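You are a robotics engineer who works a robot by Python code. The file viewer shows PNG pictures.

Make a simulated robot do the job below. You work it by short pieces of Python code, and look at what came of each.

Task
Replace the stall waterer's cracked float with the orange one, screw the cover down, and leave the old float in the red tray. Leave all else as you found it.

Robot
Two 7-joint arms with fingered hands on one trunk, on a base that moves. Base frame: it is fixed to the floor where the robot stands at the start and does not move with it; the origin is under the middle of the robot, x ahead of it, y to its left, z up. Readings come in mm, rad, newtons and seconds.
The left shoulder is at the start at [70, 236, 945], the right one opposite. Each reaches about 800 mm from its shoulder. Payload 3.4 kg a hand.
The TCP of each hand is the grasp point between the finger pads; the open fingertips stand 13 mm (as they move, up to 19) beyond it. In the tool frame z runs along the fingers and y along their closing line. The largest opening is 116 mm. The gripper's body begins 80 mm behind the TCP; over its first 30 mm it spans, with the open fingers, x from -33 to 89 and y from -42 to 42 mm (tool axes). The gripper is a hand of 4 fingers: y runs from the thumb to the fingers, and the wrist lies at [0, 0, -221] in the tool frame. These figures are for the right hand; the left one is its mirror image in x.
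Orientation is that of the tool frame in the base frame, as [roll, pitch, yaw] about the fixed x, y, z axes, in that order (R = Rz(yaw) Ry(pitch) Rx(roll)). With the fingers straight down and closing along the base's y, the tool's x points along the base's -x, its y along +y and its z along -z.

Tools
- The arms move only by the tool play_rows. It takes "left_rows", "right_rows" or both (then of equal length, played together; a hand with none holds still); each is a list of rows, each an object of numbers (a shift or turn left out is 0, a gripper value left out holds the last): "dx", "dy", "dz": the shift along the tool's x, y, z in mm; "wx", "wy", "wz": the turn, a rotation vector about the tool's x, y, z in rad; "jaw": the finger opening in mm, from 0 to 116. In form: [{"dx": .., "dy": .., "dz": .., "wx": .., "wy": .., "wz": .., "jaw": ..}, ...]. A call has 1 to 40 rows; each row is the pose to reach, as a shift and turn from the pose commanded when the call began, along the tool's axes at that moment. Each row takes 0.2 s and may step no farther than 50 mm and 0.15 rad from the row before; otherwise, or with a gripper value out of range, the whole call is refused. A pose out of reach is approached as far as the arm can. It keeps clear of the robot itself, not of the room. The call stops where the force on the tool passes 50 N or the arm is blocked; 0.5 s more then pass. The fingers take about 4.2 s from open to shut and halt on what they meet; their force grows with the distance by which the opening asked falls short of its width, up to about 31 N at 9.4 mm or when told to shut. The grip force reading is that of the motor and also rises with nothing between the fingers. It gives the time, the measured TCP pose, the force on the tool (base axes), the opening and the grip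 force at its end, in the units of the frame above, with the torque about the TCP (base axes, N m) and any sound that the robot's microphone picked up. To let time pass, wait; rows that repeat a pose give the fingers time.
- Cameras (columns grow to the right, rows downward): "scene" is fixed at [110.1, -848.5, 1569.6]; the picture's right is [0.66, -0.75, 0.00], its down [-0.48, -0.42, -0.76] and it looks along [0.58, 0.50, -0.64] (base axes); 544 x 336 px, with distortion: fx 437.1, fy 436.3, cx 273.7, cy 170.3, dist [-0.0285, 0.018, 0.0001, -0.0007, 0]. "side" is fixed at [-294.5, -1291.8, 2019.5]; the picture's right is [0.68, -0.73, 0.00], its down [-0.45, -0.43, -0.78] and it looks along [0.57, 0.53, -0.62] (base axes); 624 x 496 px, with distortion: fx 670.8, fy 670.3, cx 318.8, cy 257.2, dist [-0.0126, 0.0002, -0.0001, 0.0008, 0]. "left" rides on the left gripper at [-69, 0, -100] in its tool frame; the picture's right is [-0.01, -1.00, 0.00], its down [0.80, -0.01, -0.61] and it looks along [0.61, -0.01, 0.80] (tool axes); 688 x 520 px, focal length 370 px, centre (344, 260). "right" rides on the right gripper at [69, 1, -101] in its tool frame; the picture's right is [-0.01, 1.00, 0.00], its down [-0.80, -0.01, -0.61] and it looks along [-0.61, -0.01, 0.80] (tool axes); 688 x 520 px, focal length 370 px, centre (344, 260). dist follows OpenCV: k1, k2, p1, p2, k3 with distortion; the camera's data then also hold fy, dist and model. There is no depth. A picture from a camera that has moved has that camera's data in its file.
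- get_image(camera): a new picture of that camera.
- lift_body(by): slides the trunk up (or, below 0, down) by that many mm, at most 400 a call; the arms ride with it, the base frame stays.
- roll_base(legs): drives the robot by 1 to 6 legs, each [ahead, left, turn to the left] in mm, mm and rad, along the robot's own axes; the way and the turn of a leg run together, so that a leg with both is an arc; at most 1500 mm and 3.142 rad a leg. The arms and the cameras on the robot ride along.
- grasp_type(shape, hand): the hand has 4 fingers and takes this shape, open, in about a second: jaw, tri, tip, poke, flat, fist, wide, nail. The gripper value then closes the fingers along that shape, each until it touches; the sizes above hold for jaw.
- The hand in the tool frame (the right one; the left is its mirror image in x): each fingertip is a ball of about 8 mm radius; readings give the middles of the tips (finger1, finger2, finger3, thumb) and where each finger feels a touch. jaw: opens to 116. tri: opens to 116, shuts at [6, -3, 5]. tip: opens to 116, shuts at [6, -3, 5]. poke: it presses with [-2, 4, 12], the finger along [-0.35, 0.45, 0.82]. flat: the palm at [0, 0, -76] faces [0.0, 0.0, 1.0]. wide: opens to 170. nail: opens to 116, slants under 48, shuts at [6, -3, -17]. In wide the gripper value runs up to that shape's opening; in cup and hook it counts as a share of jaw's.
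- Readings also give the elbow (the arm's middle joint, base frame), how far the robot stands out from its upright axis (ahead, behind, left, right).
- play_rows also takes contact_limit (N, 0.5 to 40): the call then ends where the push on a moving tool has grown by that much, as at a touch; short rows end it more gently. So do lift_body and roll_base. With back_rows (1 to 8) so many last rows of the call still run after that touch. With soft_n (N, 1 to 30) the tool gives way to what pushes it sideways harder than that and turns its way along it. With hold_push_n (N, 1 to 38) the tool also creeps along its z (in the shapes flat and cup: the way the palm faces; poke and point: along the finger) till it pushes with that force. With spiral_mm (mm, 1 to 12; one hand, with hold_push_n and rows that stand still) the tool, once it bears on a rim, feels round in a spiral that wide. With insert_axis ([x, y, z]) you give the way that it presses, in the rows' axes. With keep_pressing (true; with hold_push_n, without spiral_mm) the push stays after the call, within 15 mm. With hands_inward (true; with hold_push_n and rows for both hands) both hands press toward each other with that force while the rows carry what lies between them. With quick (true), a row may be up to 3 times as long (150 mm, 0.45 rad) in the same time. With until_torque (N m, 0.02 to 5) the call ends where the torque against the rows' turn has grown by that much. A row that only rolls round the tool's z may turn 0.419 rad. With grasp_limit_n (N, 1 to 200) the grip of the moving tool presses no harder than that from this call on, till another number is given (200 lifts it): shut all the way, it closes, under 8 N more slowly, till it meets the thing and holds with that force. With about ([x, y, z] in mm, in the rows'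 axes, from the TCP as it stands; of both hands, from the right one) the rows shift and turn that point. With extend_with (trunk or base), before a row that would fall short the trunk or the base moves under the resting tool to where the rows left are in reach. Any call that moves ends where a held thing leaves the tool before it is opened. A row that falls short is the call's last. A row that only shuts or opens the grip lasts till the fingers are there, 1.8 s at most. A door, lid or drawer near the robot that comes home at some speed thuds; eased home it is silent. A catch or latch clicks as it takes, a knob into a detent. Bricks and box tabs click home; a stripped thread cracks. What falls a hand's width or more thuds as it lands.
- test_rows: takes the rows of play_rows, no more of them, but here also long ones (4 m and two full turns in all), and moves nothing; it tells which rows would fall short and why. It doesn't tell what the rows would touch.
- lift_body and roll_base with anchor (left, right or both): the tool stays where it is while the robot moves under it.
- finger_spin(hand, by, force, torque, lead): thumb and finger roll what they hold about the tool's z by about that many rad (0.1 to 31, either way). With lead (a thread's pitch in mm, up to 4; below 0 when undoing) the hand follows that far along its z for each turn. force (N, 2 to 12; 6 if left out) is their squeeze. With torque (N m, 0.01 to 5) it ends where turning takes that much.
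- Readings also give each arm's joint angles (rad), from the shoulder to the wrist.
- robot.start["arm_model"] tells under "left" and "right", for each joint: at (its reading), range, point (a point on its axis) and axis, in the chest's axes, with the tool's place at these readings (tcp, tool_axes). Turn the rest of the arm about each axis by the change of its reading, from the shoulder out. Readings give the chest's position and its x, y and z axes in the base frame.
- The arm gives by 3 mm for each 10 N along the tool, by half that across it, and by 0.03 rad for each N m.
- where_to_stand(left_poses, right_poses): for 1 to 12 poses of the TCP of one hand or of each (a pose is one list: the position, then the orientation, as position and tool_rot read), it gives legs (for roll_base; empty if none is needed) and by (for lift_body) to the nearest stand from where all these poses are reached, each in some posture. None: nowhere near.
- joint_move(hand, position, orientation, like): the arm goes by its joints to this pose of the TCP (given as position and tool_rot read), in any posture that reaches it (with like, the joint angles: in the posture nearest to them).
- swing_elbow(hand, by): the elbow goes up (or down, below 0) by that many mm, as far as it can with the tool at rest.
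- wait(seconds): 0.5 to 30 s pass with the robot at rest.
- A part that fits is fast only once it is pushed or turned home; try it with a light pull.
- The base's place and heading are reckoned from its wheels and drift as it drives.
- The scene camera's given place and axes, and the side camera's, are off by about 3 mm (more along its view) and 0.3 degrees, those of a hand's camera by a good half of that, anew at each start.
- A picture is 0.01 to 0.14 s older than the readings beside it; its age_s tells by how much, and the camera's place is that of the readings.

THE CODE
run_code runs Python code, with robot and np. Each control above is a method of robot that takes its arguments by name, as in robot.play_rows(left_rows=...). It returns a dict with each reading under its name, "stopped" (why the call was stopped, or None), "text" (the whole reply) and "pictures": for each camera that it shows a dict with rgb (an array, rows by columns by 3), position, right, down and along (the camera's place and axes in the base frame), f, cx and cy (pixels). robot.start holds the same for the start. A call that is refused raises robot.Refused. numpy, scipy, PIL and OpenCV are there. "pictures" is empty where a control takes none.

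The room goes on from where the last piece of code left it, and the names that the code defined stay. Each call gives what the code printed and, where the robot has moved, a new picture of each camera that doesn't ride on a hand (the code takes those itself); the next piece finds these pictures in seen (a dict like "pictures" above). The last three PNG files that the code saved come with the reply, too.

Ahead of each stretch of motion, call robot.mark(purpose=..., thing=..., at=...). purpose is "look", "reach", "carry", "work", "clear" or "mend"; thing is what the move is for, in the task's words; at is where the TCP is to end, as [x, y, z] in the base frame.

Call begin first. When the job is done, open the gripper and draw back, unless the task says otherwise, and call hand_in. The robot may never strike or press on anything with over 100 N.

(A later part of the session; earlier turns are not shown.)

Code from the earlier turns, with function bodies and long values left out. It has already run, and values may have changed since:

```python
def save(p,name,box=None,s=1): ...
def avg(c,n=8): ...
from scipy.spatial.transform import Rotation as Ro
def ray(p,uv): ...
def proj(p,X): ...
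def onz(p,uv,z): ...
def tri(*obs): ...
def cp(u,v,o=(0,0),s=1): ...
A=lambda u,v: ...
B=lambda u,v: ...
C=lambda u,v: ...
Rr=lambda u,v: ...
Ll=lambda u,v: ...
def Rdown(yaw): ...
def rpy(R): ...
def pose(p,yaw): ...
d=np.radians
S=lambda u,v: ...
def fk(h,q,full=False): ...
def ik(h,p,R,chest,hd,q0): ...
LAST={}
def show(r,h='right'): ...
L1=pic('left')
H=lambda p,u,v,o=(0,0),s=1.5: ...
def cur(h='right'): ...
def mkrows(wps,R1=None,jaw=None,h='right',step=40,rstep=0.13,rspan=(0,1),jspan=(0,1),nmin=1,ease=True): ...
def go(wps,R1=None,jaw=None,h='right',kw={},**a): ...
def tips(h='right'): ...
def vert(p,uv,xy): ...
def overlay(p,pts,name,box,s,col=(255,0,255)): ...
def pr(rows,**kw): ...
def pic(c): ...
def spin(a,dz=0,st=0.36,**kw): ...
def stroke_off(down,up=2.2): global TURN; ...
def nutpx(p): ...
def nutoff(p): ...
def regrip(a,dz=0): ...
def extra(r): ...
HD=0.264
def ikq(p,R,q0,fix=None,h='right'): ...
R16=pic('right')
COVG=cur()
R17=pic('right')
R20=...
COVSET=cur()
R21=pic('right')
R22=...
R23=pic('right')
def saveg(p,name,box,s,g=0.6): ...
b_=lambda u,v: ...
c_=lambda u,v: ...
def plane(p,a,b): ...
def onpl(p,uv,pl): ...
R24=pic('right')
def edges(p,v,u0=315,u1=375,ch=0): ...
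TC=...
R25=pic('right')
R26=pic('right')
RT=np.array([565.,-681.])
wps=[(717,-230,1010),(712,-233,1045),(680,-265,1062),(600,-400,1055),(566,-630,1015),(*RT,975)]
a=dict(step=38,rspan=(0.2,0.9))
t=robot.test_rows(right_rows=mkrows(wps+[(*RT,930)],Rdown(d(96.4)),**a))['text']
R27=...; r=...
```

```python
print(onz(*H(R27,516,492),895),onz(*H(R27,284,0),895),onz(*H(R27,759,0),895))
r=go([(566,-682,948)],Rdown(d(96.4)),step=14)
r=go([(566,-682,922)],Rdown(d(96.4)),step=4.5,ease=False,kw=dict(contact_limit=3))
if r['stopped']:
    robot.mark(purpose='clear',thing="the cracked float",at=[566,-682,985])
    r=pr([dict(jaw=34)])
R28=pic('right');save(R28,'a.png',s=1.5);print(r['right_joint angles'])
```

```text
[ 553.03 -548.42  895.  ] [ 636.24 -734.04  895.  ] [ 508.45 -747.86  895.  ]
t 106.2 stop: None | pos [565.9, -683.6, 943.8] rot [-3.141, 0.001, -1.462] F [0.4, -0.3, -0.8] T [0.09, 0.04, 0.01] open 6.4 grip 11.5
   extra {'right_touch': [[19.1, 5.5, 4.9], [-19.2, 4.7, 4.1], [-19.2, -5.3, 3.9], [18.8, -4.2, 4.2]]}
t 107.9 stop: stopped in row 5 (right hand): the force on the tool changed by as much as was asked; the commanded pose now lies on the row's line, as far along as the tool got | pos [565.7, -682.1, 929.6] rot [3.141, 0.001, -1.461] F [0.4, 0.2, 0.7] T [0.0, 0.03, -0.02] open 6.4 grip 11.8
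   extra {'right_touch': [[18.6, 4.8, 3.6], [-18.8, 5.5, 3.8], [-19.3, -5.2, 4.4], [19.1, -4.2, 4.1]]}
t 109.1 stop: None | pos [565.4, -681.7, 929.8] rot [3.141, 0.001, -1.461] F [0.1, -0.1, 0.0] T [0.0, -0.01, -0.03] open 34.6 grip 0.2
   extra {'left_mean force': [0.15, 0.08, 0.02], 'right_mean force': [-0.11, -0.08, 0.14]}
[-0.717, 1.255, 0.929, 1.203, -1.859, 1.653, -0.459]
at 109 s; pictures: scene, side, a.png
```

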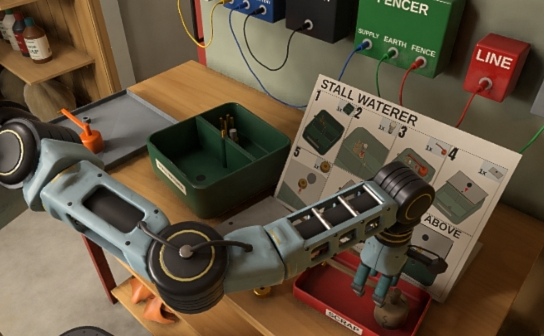

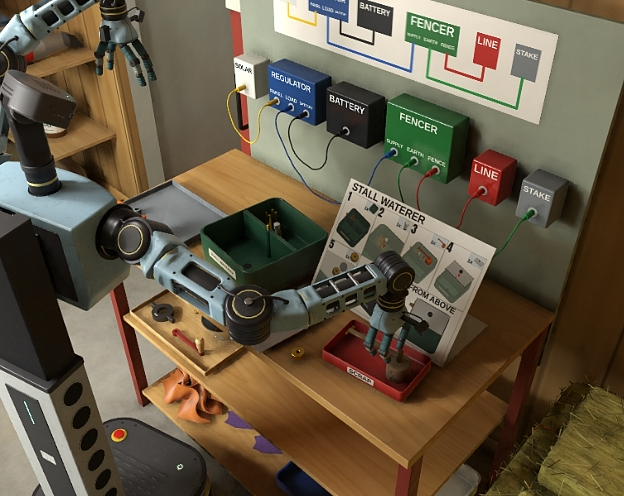

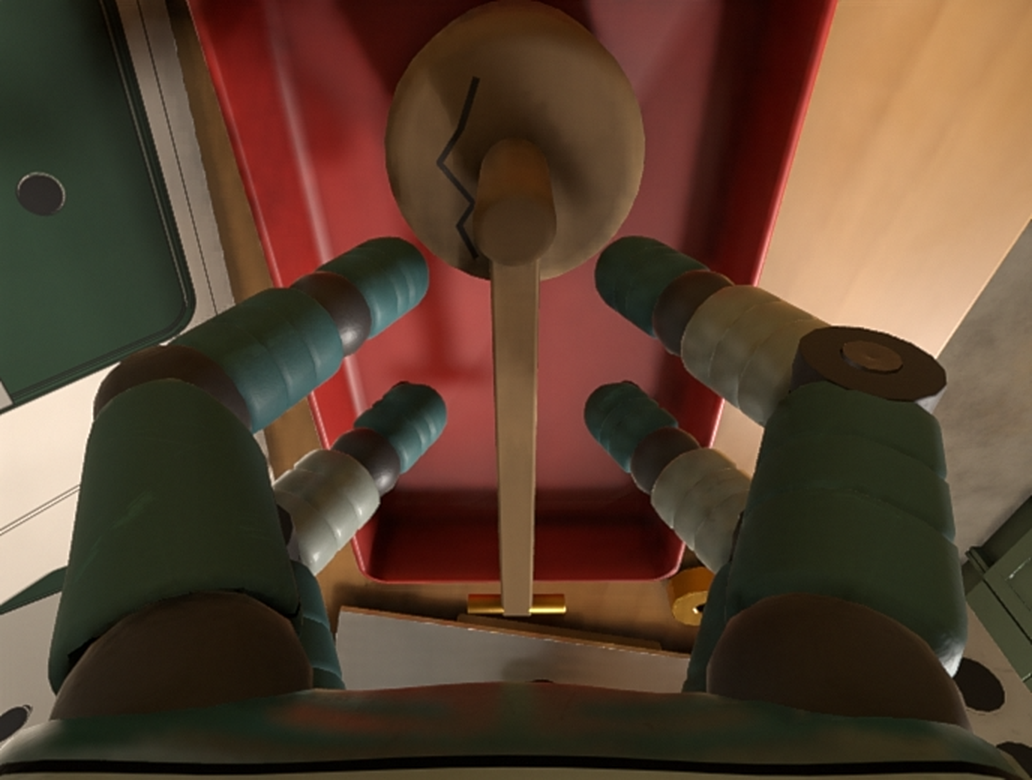

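```python
CH=np.array(LAST['chest position']);Rc=Ro.from_euler('z',HD).as_matrix()
def fkw(q):
    p,R,pts=fk('right',q,True);return Rc@p+CH,Rc@R,Rc@pts[3]+CH
q=np.array(LAST['right_joint angles']);print(fkw(q)[0],CH)
zt=931
pe=onz(*H(L1,57,153,(90,0),4),zt);pp=onz(*H(L1,838,428,(90,0),4),zt+10);pa=onz(*H(L1,790,385,(90,0),4),zt);print(pe,pp,pa,np.degrees(np.arctan2(*(pe-pa)[1::-1])))
qa,e,_=ikq((560,-660,990),Rdown(d(96)),q);print(qa,e)
for tgt,like in [((500,100,1010),[1.56,0,-1.48,1.4,-1.6,1.66,1.68]),((550,-400,1020),[1.3,1.7,-1.3,2.1,-1.5,1.7,0.7])]:
    qb,e,_=ikq(tgt,Rdown(d(90)),np.array(like));print(qb,e)
    for t in np.linspace(0,1,11):
        p,R,el=fkw(qa+(qb-qa)*t);print(p,R[:,2],'cam',p+R@[85,0,-100],'el',el)
```

```text
[ 566.24 -682.34  931.34] [ 120.6  -77.9 1192.9]
[482.72 259.69 931.  ] [477.67 124.13 941.  ] [479.78 134.49 931.  ] 88.65480874686759
[-0.71  1.23  1.1   1.35 -1.91  1.86 -0.38] 0.00023835888008501686
[ 1.57  0.06 -1.46  1.49 -1.58  1.68  1.7 ] 7.875580775946485e-05
[ 560. -660.  990.] [-0.  0. -1.] cam [ 568.89 -744.53 1090.  ] el [ 284.99 -553.12 1134.81]
[ 561.76 -612.23  926.49] [-0.02  0.17 -0.99] cam [ 557.91 -712.43 1011.16] el [ 285.46 -541.17 1095.34]
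[ 579.8  -535.03  875.15] [-0.05  0.33 -0.94] cam [ 568.25 -647.14  942.4 ] el [ 299.68 -520.16 1057.1 ]
[ 606.82 -434.03  847.33] [-0.09  0.47 -0.88] cam [ 593.79 -554.49  897.77] el [ 326.54 -490.5  1026.02]
[ 631.64 -318.89  848.4 ] [-0.16  0.57 -0.81] cam [ 623.39 -444.53  885.43] el [ 362.87 -453.48 1007.21]
[ 642.82 -201.52  875.65] [-0.24  0.6  -0.76] cam [ 644.48 -329.38  905.22] el [ 403.99 -411.09 1004.13]
[633.06 -93.9  918.82] [-0.32  0.57 -0.76] cam [ 647.27 -220.84  949.01] el [ 444.41 -365.8  1018.07]
[602.61  -5.88 963.53] [-0.36  0.48 -0.8 ] cam [ 628.   -128.29 1003.48] el [ 478.78 -320.21 1047.99]
[560.18  56.43 996.52] [-0.33  0.34 -0.88] cam [ 590.13  -57.44 1054.5 ] el [ 502.7  -276.68 1090.89]
[ 520.65   91.13 1010.99] [-0.21  0.18 -0.96] cam [ 543.21  -10.12 1091.38] el [ 513.3  -237.14 1142.4 ]
[ 500.  100. 1010.] [ 0. -0. -1.] cam [ 500.   15. 1110.] el [ 509.47 -202.84 1197.59]
[ 1.37  1.78 -1.24  2.15 -1.46  1.67  0.64] 7.54402670629245e-05
[ 560. -660.  990.] [-0.  0. -1.] cam [ 568.89 -744.53 1090.  ] el [ 284.99 -553.12 1134.81]
[ 603.33 -605.9   996.63] [ 0.03  0.01 -1.  ] cam [ 614.91 -690.33 1096.44] el [ 307.94 -549.21 1136.27]
[ 633.33 -555.38 1009.5 ] [ 0.06  0.   -1.  ] cam [ 646.86 -638.34 1110.29] el [ 327.05 -545.62 1143.71]
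[ 650.31 -511.68 1024.25] [ 0.09 -0.01 -1.  ] cam [ 664.78 -592.27 1126.81] el [ 341.05 -542.94 1155.53]
[ 655.85 -476.87 1037.44] [ 0.11 -0.03 -0.99] cam [ 670.16 -554.77 1142.09] el [ 349.16 -541.57 1169.91]
[ 652.02 -451.61 1046.84] [ 0.12 -0.06 -0.99] cam [ 665.17 -527.1  1153.4 ] el [ 351.09 -541.74 1184.9 ]
[ 640.79 -435.11 1051.29] [ 0.11 -0.08 -0.99] cam [ 651.98 -509.06 1159.15] el [ 347.08 -543.42 1198.57]
[ 623.75 -425.22 1050.43] [ 0.1  -0.09 -0.99] cam [ 632.41 -499.02 1158.61] el [ 337.81 -546.39 1209.13]
[ 602.18 -418.67 1044.41] [ 0.08 -0.08 -0.99] cam [ 607.97 -494.17 1151.61] el [ 324.41 -550.24 1215.05]
[ 577.2  -411.58 1033.85] [ 0.04 -0.05 -1.  ] cam [ 580.01 -490.81 1138.44] el [ 308.36 -554.39 1215.18]
[ 550. -400. 1020.] [ 0. -0. -1.] cam [ 550. -485. 1120.] el [ 291.43 -558.11 1208.81]
at 109 s; pictures: none, as the robot has not moved
```

```python
r=go([(565,-680,955),(560,-660,992)],Rdown(d(96)),step=25)
robot.mark(purpose='reach',thing="the orange float",at=[480,159,930])
r=robot.joint_move(hand='right',position=[550,-400,1020],orientation=rpy(Rdown(d(90))),like=[1.37,1.78,-1.24,2.15,-1.46,1.67,0.64]);show(r);print(r['right_joint angles'],r['right_elbow'])
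wps=[(545,-200,1015),(510,60,1005),(481,152,978)]
t=robot.test_rows(right_rows=mkrows(wps+[(480,159,930)],Rdown(d(88.5)),step=42))['text'];print(t)
if t.startswith('every') and not r['stopped']:
    r=go(wps,Rdown(d(88.5)),step=42);print(r['right_joint angles'],r['right_elbow'])
    R29=pic('right');save(R29,'a.png',s=1.5)
```

```text
t 110.6 stop: None | pos [561.5, -659.6, 991.7] rot [3.141, 0.0, -1.461] F [-0.5, 0.0, 1.1] T [-0.01, 0.01, -0.02] open 34.6 grip 0.0
t 113.7 stop: None | pos [549.5, -400.4, 1020.3] rot [-3.141, -0.001, -1.568] F [0.6, -0.5, -0.6] T [-0.02, -0.02, 0.0] open 34.6 grip 0.2
[1.311, 1.794, -1.176, 2.154, -1.449, 1.656, 0.637] [286.7, -557.9, 1212.6]
every row is in reach
right fingertips at the last pose, as now bent (base frame): [[456.0, 141.0, 926.0], [458.0, 179.0, 926.0], [508.0, 178.0, 926.0], [506.0, 140.0, 925.0]]
t 118.4 stop: None | pos [484.8, 152.6, 979.3] rot [3.138, -0.002, -1.6] F [-0.5, 0.0, -0.2] T [0.0, -0.02, 0.0] open 34.6 grip 0.0
[1.48, -0.14, -1.45, 1.288, -1.693, 1.672, 1.71] [486.8, -153.2, 1175.5]
at 118 s; pictures: scene, side, a.png
```

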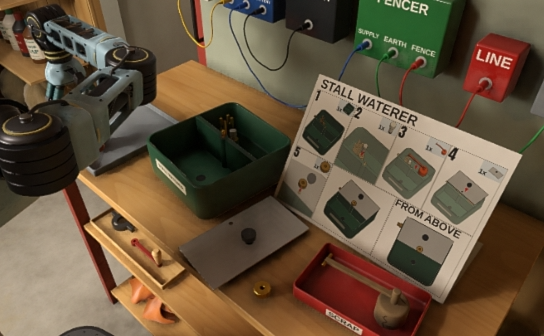

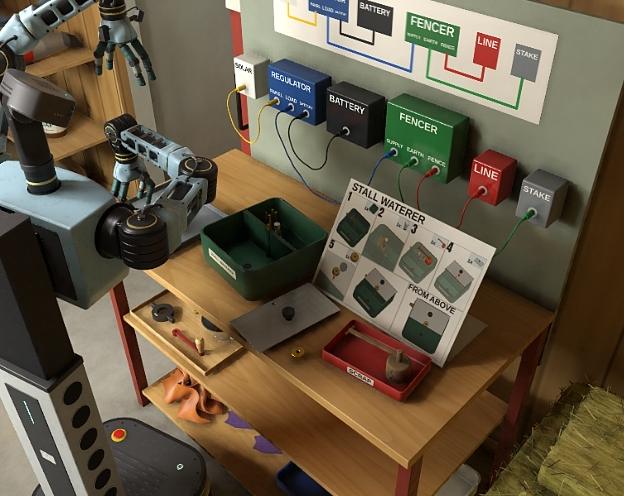

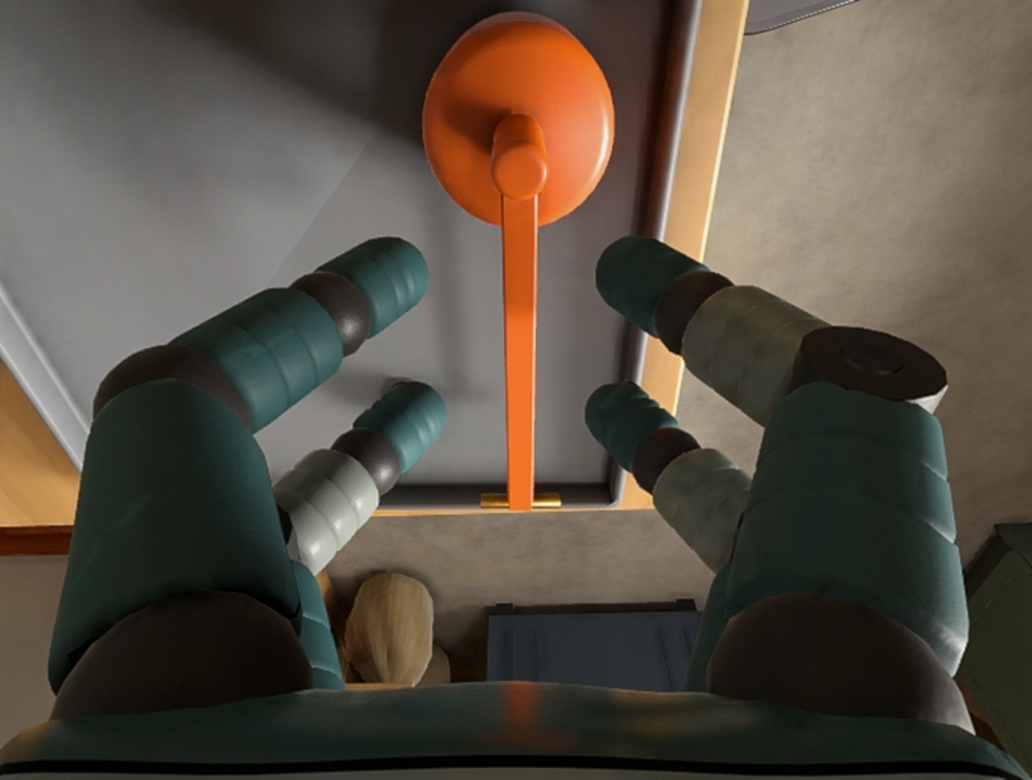

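```python
def toolcam(p):
    # pose of the tool implied by the picture's camera
    Cw=np.stack([p['right'],p['down'],p['along']],1);Ct=np.stack([TC['right'],TC['down'],TC['along']],1)
    R=Ro.from_matrix(Cw@Ct.T).as_matrix();return p['position']-R@TC['position'],R
print(toolcam(R29)[0],toolcam(R28)[0],toolcam(R25)[0],toolcam(R24)[0])
print('armend',tri(H(L1,57,153,(90,0),4),H(R29,521,510)),'post',tri(H(L1,838,428,(90,0),4),H(R29,520,172)))
print('ref post',onz(*H(TC,516,226),-10),'end',onz(*H(TC,516,614),0),'pin',onz(*H(TC,468,604),3),onz(*H(TC,566,604),3))
for z in (47,49,51):
    print(z,'post',onz(*H(TC,520,172),z-10),'end',onz(*H(TC,521,510),z),'pin',onz(*H(TC,481,500),z+3),onz(*H(TC,561,500),z+3))
```

```text
[484.48 152.76 978.95] [ 566.6  -680.93  928.81] [ 719.06 -229.13  935.77] [ 720.16 -228.56  937.44]
armend (array([484.5 , 258.22, 932.09]), [1.6, 1.6]) post (array([480.67, 122.67, 947.55]), [1.6, 1.6])
ref post [ 34.44   0.9  -10.  ] end [-100.5    -0.22    0.  ] pin [-99.32 -16.17   3.  ] [-99.69  16.43   3.  ]
47 post [29.89  1.92 37.  ] end [-103.92    1.85   47.  ] pin [-101.21  -14.19   50.  ] [-101.54   17.97   50.  ]
49 post [29.32  1.93 39.  ] end [-106.25    1.86   49.  ] pin [-103.47  -14.39   52.  ] [-103.8   18.2   52. ]
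51 post [28.76  1.95 41.  ] end [-108.59    1.87   51.  ] pin [-105.72  -14.59   54.  ] [-106.06   18.42   54.  ]
at 118 s; pictures: none, as the robot has not moved
```

```python
r=pr([dict(dx=-5.3*min(1,1.3*f),dy=1.8*min(1,1.3*f),dz=49*f,jaw=24) for f in (0.15,0.42,0.7,0.9,1)])
R30=pic('right');save(R30,'a.png',s=1.5)
```

```text
t 119.9 stop: None | pos [481.0, 157.0, 929.6] rot [3.138, -0.002, -1.602] F [0.5, -0.1, -0.7] T [0.0, 0.0, 0.02] open 24.3 grip 0.2
at 120 s; pictures: scene, side, a.png
```

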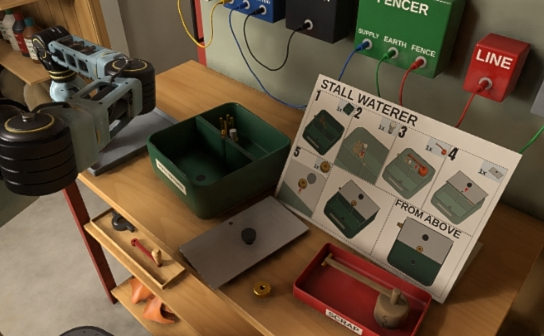

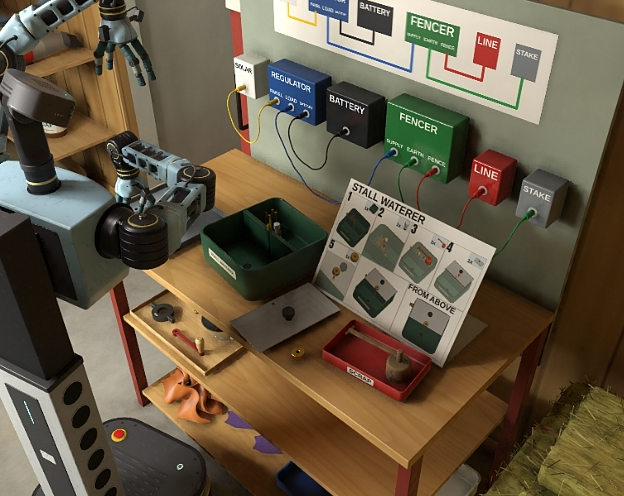

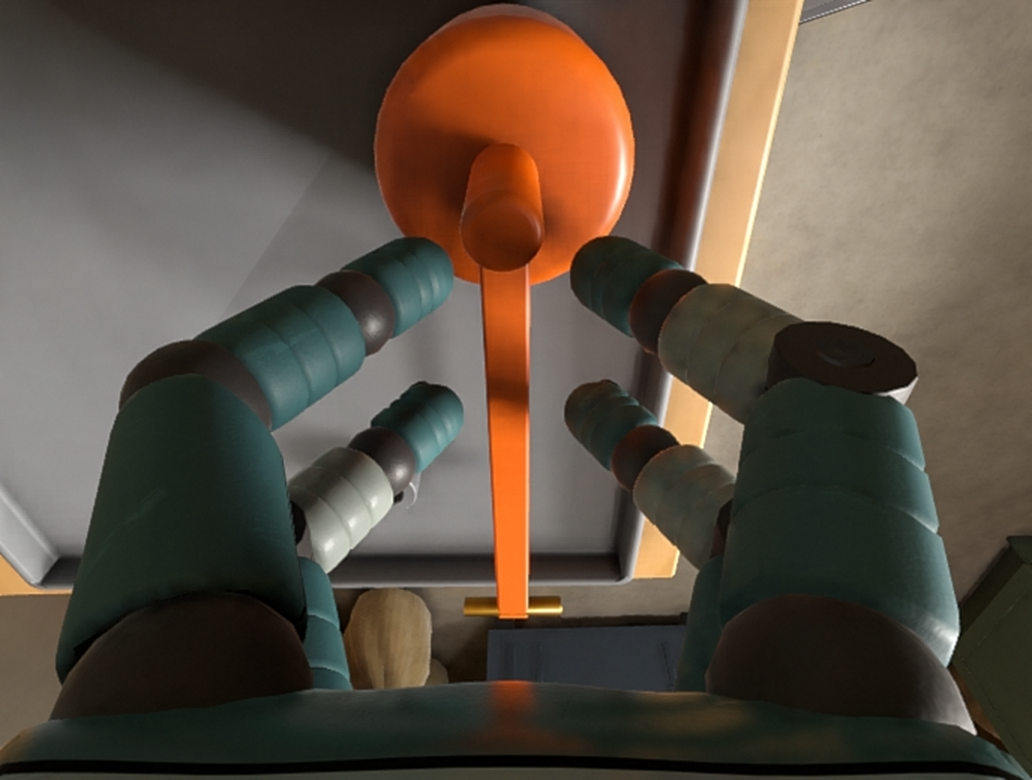

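```python
r=pr([dict(dx=-0.7,dy=-1.8,jaw=19),dict(dx=-0.7,dy=-1.8,jaw=0)],grasp_limit_n=14)
R31=pic('right');save(R31,'b.png',s=1.5)
FT=np.array([718.3,-229.3])
wps=[(483,154,970),(550,75,1025),(620,-20,1056),(706,-195,1060),(*FT,1035),(*FT,1000),(*FT,968)]
a=dict(step=34,rspan=(0.1,0.7))
t=robot.test_rows(right_rows=mkrows(wps,Rdown(d(81.5)),**a))['text'];print(t)
ok=all(x is not None for x in r.get('right_touch',[None]))
if t.startswith('every') and ok:
    robot.mark(purpose='carry',thing="the orange float",at=[*FT,936])
    r=go(wps,Rdown(d(81.5)),**a);print(r['right_joint angles'],r['right_elbow'])
    R32=pic('right');save(R32,'a.png',s=1.5);saveg(R32,'c.png',(290,270,410,450),5)
```

```text
t 121.5 stop: None | pos [483.4, 158.6, 927.9] rot [3.138, -0.002, -1.602] F [-0.7, 0.1, -0.9] T [0.01, 0.01, -0.02] open 6.9 grip 13.6
   extra {'right_touch': [[19.2, 5.0, 4.1], [-18.1, 3.9, 4.2], [-18.6, -5.6, 3.9], [18.2, -5.4, 3.6]]}
every row is in reach
right fingertips at the last pose, as now bent (base frame): [[706.0, -246.0, 965.0], [713.0, -209.0, 965.0], [732.0, -212.0, 965.0], [726.0, -249.0, 965.0]]
t 127.3 stop: None | pos [718.1, -229.3, 967.3] rot [-3.139, 0.007, -1.718] F [-0.8, 0.2, 0.1] T [0.03, -0.03, 0.02] open 6.9 grip 13.6
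   extra {'right_touch': [[18.4, 5.9, 3.8], [-18.5, 4.0, 4.6], [-18.5, -5.6, 3.6], [18.0, -4.9, 3.7]]}
[1.447, 0.904, -1.398, 1.445, -1.658, 1.627, 0.942] [482.6, -423.7, 1176.4]
at 127 s; pictures: scene, side, b.png, a.png, c.png
```

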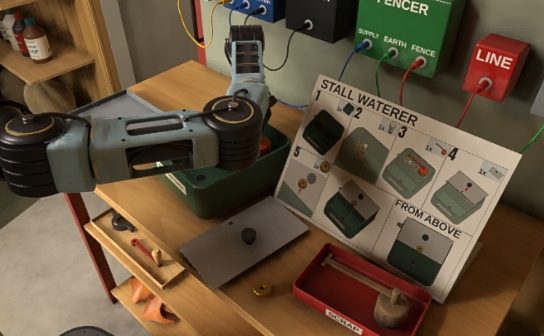

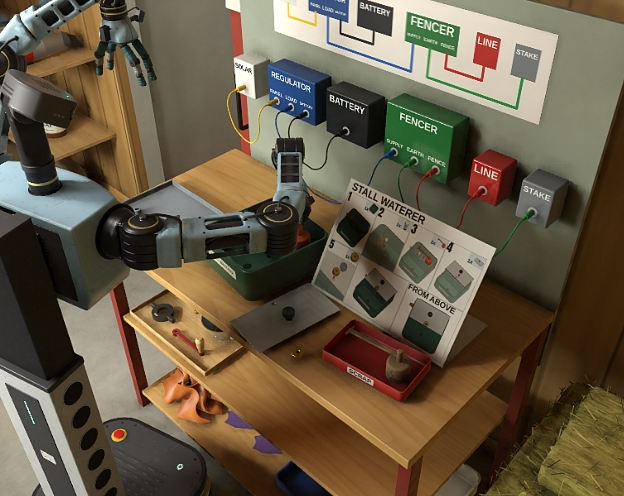

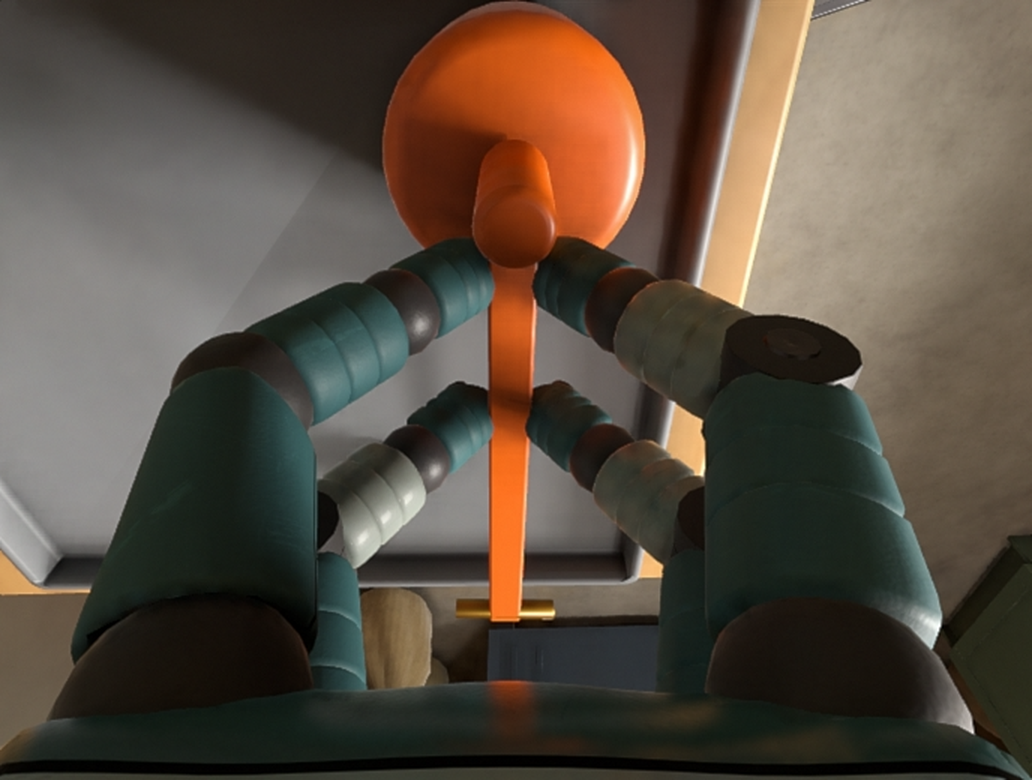

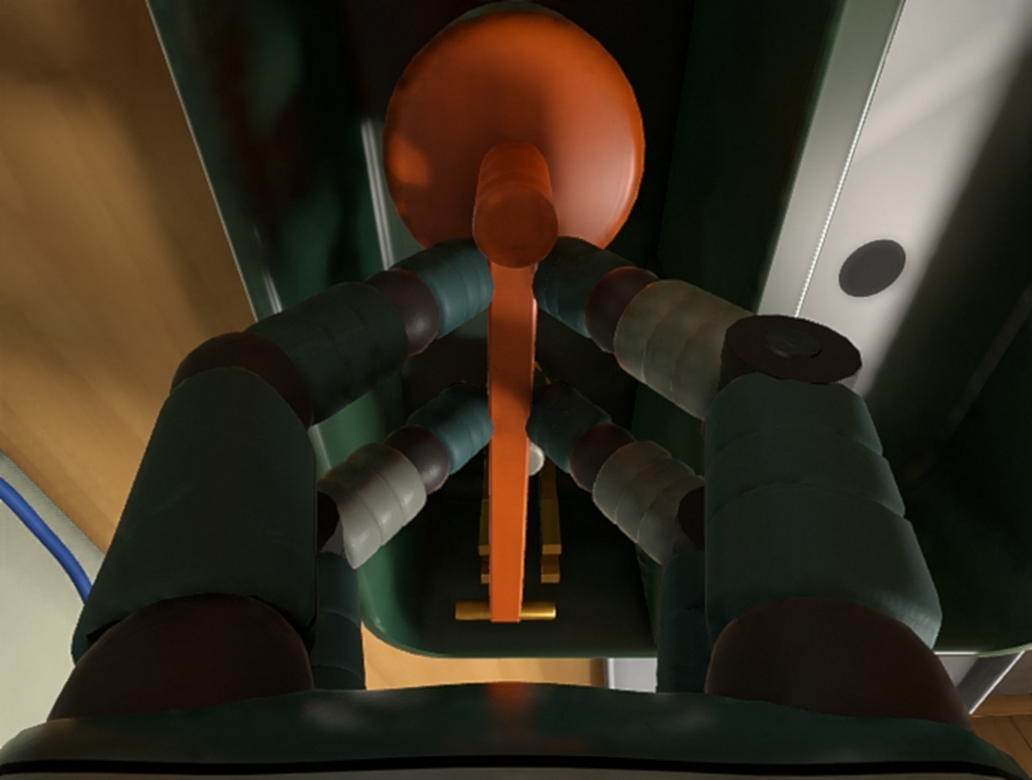

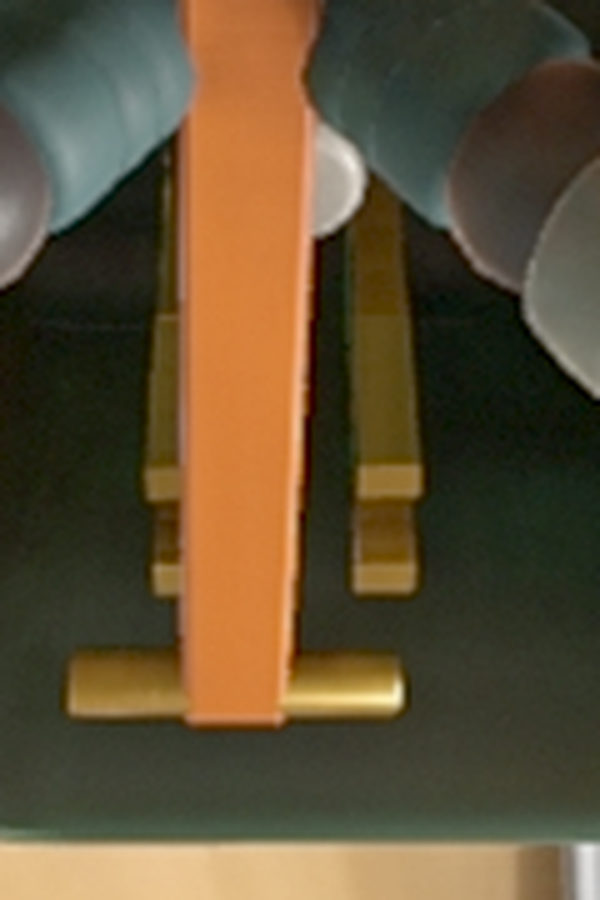

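```python
T_=lambda u,v:H(TC,u,v,(290,270),5)
print(toolcam(R32)[0])
for z in (13,15,17):
    Q=np.array([onz(*T_(*uv),z) for uv in [(144,482),(423,482),(153,578),(417,579)]]);print(z,Q.mean(0),Q[1]-Q[0],Q[3]-Q[2],Q[2]-Q[0])
print('width from R23',onz(*c_(229,747),952)-onz(*c_(537,745),952))
for z in (0,1.5,3):
    Q=np.array([onz(*T_(*uv),z) for uv in [(67,686),(406,686)]]);print('pin',z,Q.mean(0),Q[1]-Q[0])
    Q=np.array([onz(*T_(*uv),z) for uv in [(101,664),(436,661)]]);print('old',z,Q.mean(0),Q[1]-Q[0])
print('post',onz(*H(TC,516,226),-10),'arm',onz(*H(TC,512,290),0),onz(*H(TC,510,430),0),onz(*H(TC,505.5,621),0))
for z in (-16,-15): print('fork at old grip',np.mean([onz(*H(TC,*uv),z) for uv in [(482,637),(554,637),(484,663),(553,663)]],0))
```

```text
[ 719.3  -228.43  969.85]
13 [-91.72   1.22  13.  ] [-0.29 27.6   0.  ] [-0.48 27.51  0.  ] [-16.06   0.13   0.  ]
15 [-94.54   1.22  15.  ] [-0.3  28.08 -0.  ] [-0.49 27.99  0.  ] [-16.35   0.14  -0.  ]
17 [-97.36   1.22  17.  ] [-0.31 28.57 -0.  ] [-0.49 28.47  0.  ] [-16.63   0.14   0.  ]
width from R23 [28.5  -3.93  0.  ]
pin 0 [-98.35  -3.6    0.  ] [-0.38 33.27  0.  ]
old 0 [-94.29  -0.44   0.  ] [ 0.15 32.44  0.  ]
pin 1.5 [-100.84   -3.67    1.5 ] [-0.38 33.76  0.  ]
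old 1.5 [-96.72  -0.46   1.5 ] [ 0.15 32.92  0.  ]
pin 3 [-103.32   -3.74    3.  ] [-0.39 34.26  0.  ]
old 3 [-99.14  -0.48   3.  ] [ 0.16 33.4   0.  ]
post [ 34.44   0.9  -10.  ] arm [17.46 -0.03  0.  ] [-19.92  -0.99   0.  ] [-104.69   -3.76    0.  ]
fork at old grip [-93.33   0.48 -16.  ]
fork at old grip [-95.24   0.48 -15.  ]
at 127 s; pictures: none, as the robot has not moved
```

```python
r=pr([dict(dx=1.2*f,dy=2.0*f,wz=-0.029*f,dz=z) for f,z in ((0.5,3),(1,8),(1,13))])
R33=pic('right');saveg(R33,'c.png',(290,270,410,450),5)
```

```text
t 128.4 stop: None | pos [717.4, -230.6, 955.3] rot [-3.14, 0.008, -1.69] F [-0.3, 0.1, -0.7] T [-0.01, 0.01, 0.02] open 7.0 grip 13.6
   extra {'right_touch': [[19.3, 4.8, 3.3], [-17.9, 3.5, 4.2], [-19.3, -6.2, 4.0], [17.5, -5.0, 3.7]]}
at 128 s; pictures: scene, side, c.png
```

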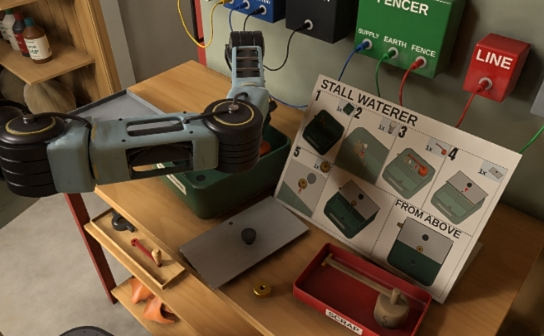

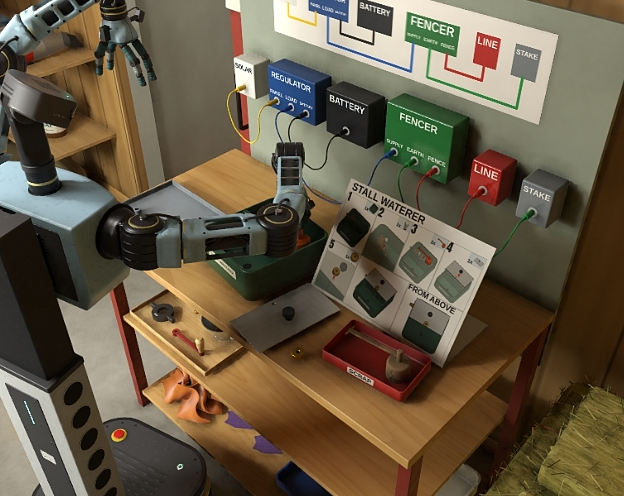

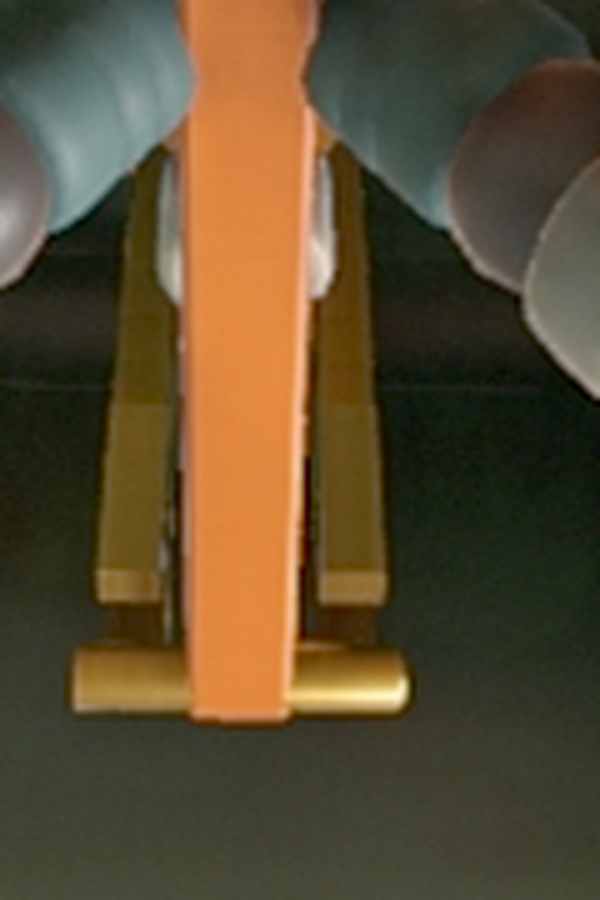

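```python
r=pr([dict(dx=0.3,dz=z) for z in (3,7,11,15,18,21,24)],contact_limit=3)
R34=pic('right');saveg(R34,'c.png',(290,290,410,470),5);saveg(R25,'b.png',(290,290,410,470),5);save(R34,'a.png',s=1.5)
```

```text
t 130.6 stop: stopped in row 7 (right hand): the force on the tool changed by as much as was asked; the commanded pose now lies on the row's line, as far along as the tool got | pos [717.9, -228.4, 935.9] rot [-3.14, 0.008, -1.69] F [1.3, 1.2, 0.4] T [0.04, 0.0, 0.01] open 7.0 grip 13.7
   extra {'right_touch': [[19.1, 5.1, 3.6], [-18.2, 4.5, 3.8], [-18.8, -5.7, 3.9], [18.2, -5.0, 4.5]]}
at 131 s; pictures: scene, side, c.png, b.png, a.png
```

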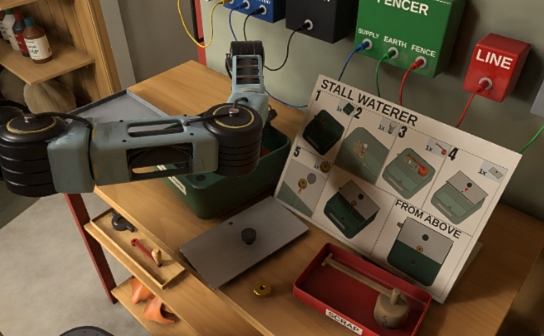

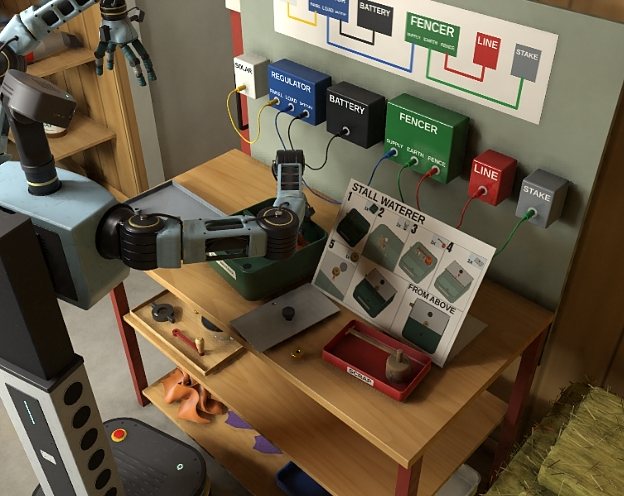

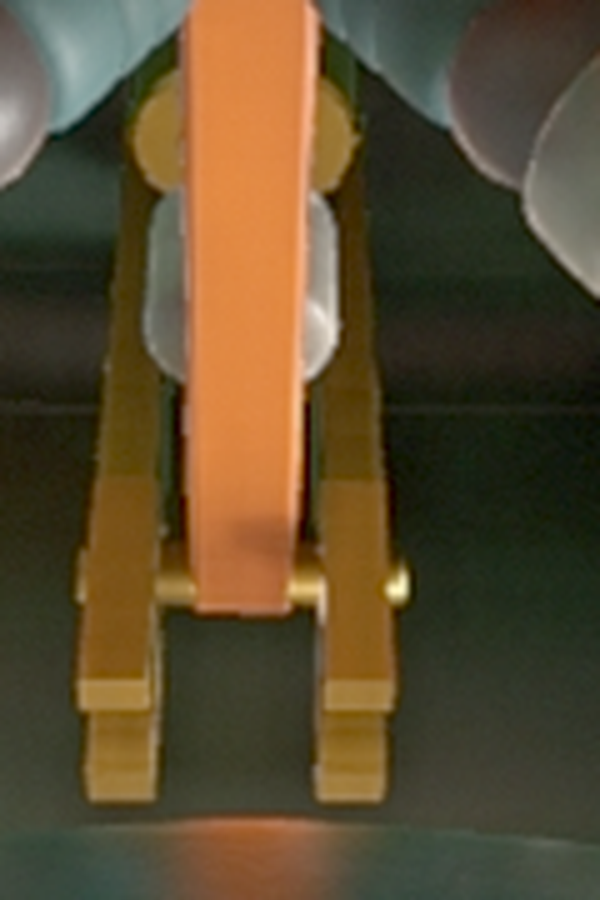

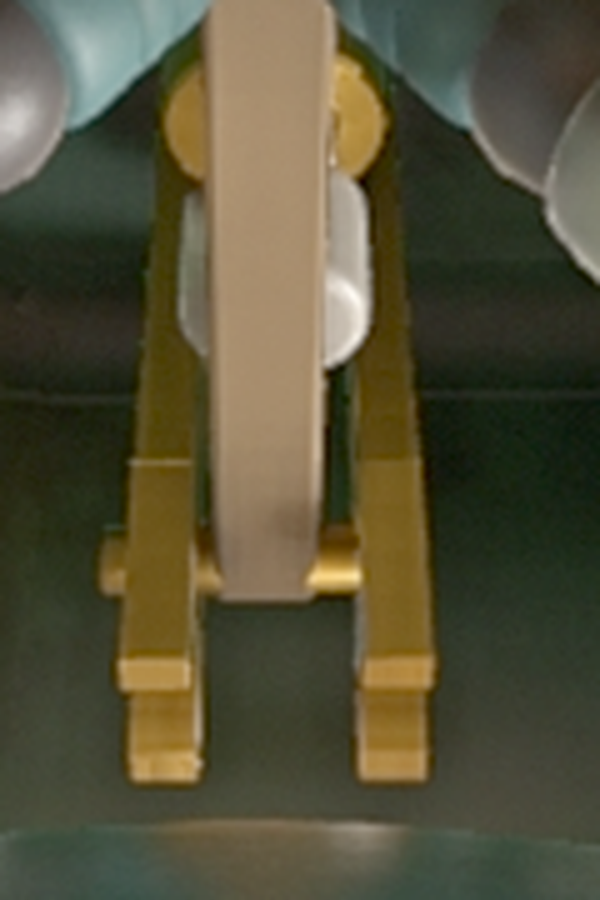

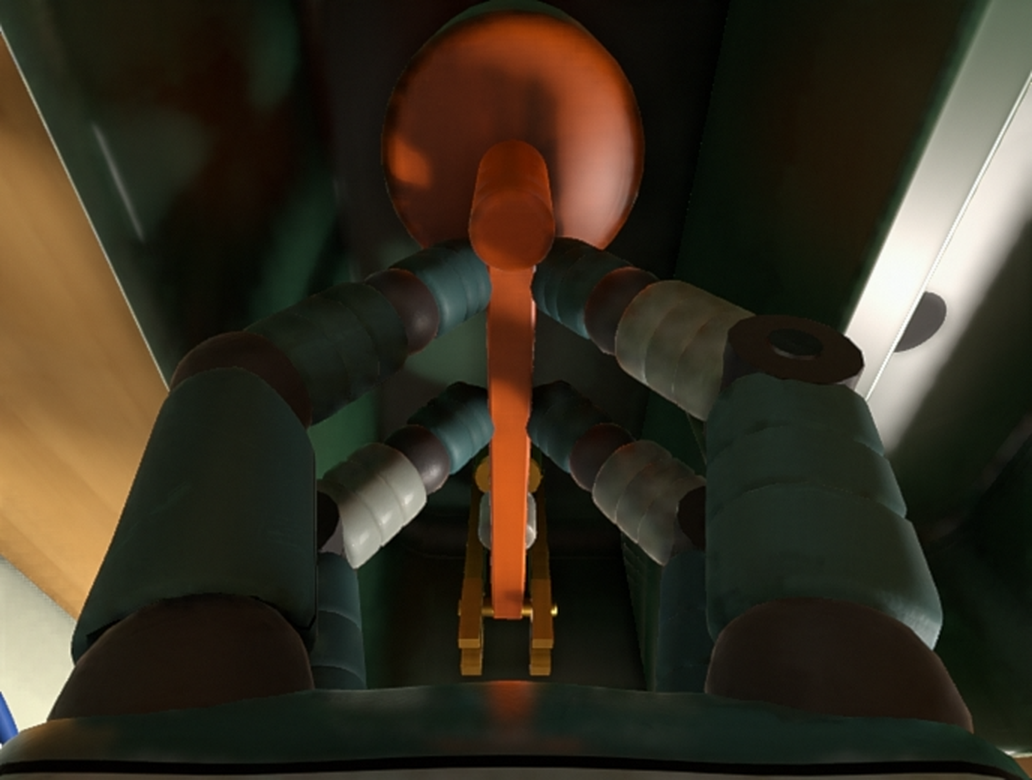

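```python
robot.mark(purpose='clear',thing="the orange float",at=[718,-229,1000])
r=pr([dict(jaw=23)])
R35=pic('right');saveg(R35,'c.png',(290,290,410,470),5);save(R35,'a.png',s=1.5)
print(toolcam(R21)[0],toolcam(R20)[0],COVSET[0],toolcam(R16)[0],toolcam(R17)[0],COVG[0])
```

```text
t 131.6 stop: None | pos [717.2, -229.7, 934.3] rot [-3.142, 0.008, -1.69] F [0.4, 0.4, 0.0] T [-0.03, 0.02, -0.02] open 24.7 grip 0.0
   extra {'left_mean force': [-0.21, -0.17, 0.09], 'right_mean force': [0.13, 0.84, 0.34]}
[ 520.59 -411.07  894.31] [ 521.42 -412.41  896.74] [ 520.4 -410.9  894.2] [ 727.12 -204.97  984.81] [ 727.16 -205.28  984.87] [ 728.5 -205.8  986.5]
at 132 s; pictures: scene, side, c.png, a.png
```

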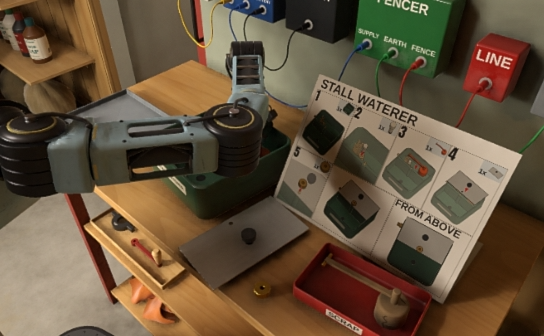

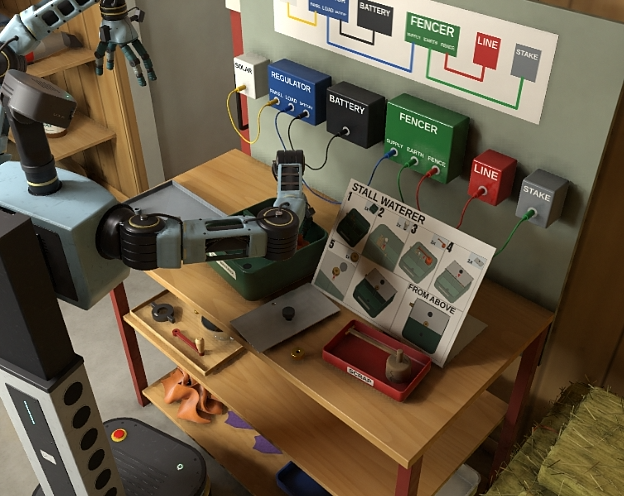

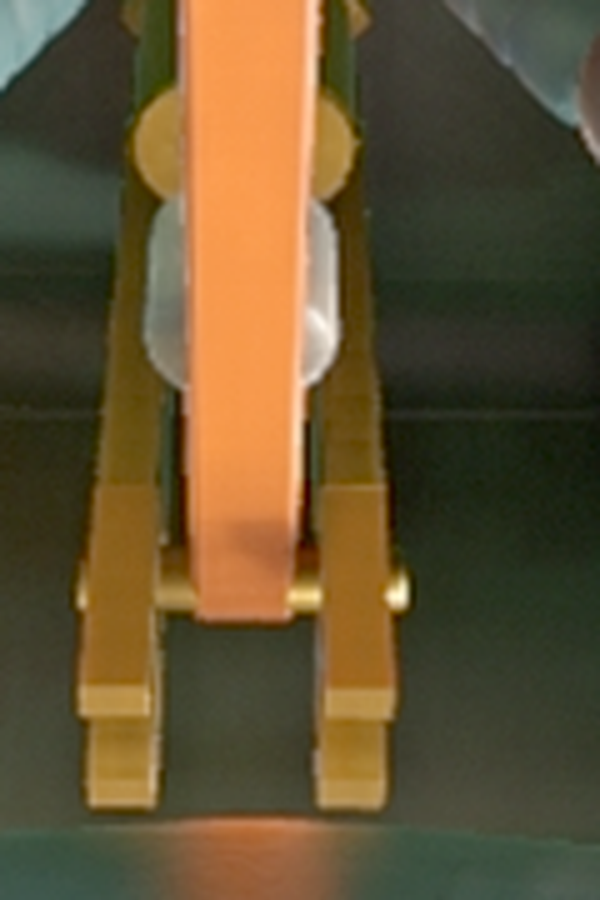

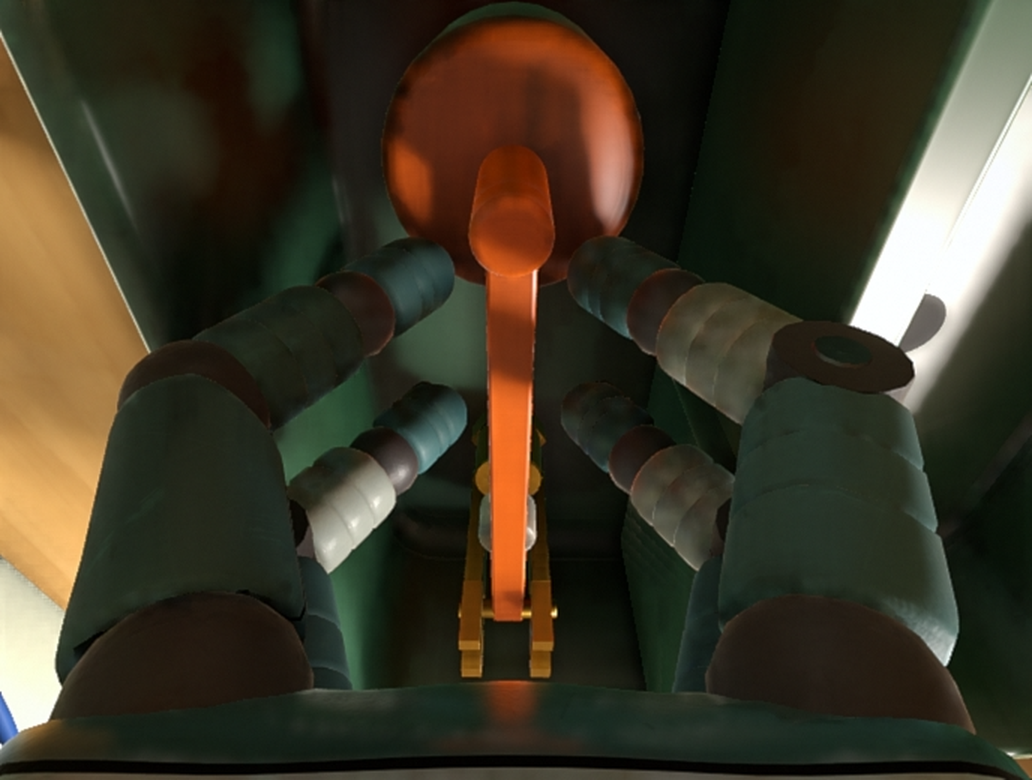

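```python
robot.mark(purpose='reach',thing="the cover",at=[522,-412,895])
wps=[(717.5,-229.5,975),(690,-262,1008),(570,-372,998),(524,-410,950),(522,-412,920),(522,-412,896)]
t=robot.test_rows(right_rows=mkrows(wps,Rdown(d(82)),step=32))['text'];print(t)
if t.startswith('every'):
    r=go(wps,Rdown(d(82)),34,step=32,jspan=(0.25,0.6));print(r['right_joint angles'])
    R36=pic('right');saveg(R36,'b.png',(220,130,470,380),4);save(R36,'a.png',s=1.5)
    saveg(pic('side'),'c.png',(230,180,340,270),8,0.8)
```

```text
every row is in reach
right fingertips at the last pose, as now bent (base frame): [[501.0, -429.0, 893.0], [506.0, -391.0, 892.0], [544.0, -397.0, 893.0], [539.0, -434.0, 893.0]]
t 135.5 stop: None | pos [522.2, -413.0, 898.1] rot [3.14, -0.005, -1.708] F [0.0, 0.1, 0.1] T [0.01, -0.02, 0.02] open 34.3 grip 0.0
[1.271, 1.868, -1.578, 2.218, -1.686, 1.286, 0.768]
at 135 s; pictures: scene, side, b.png, a.png, c.png
```

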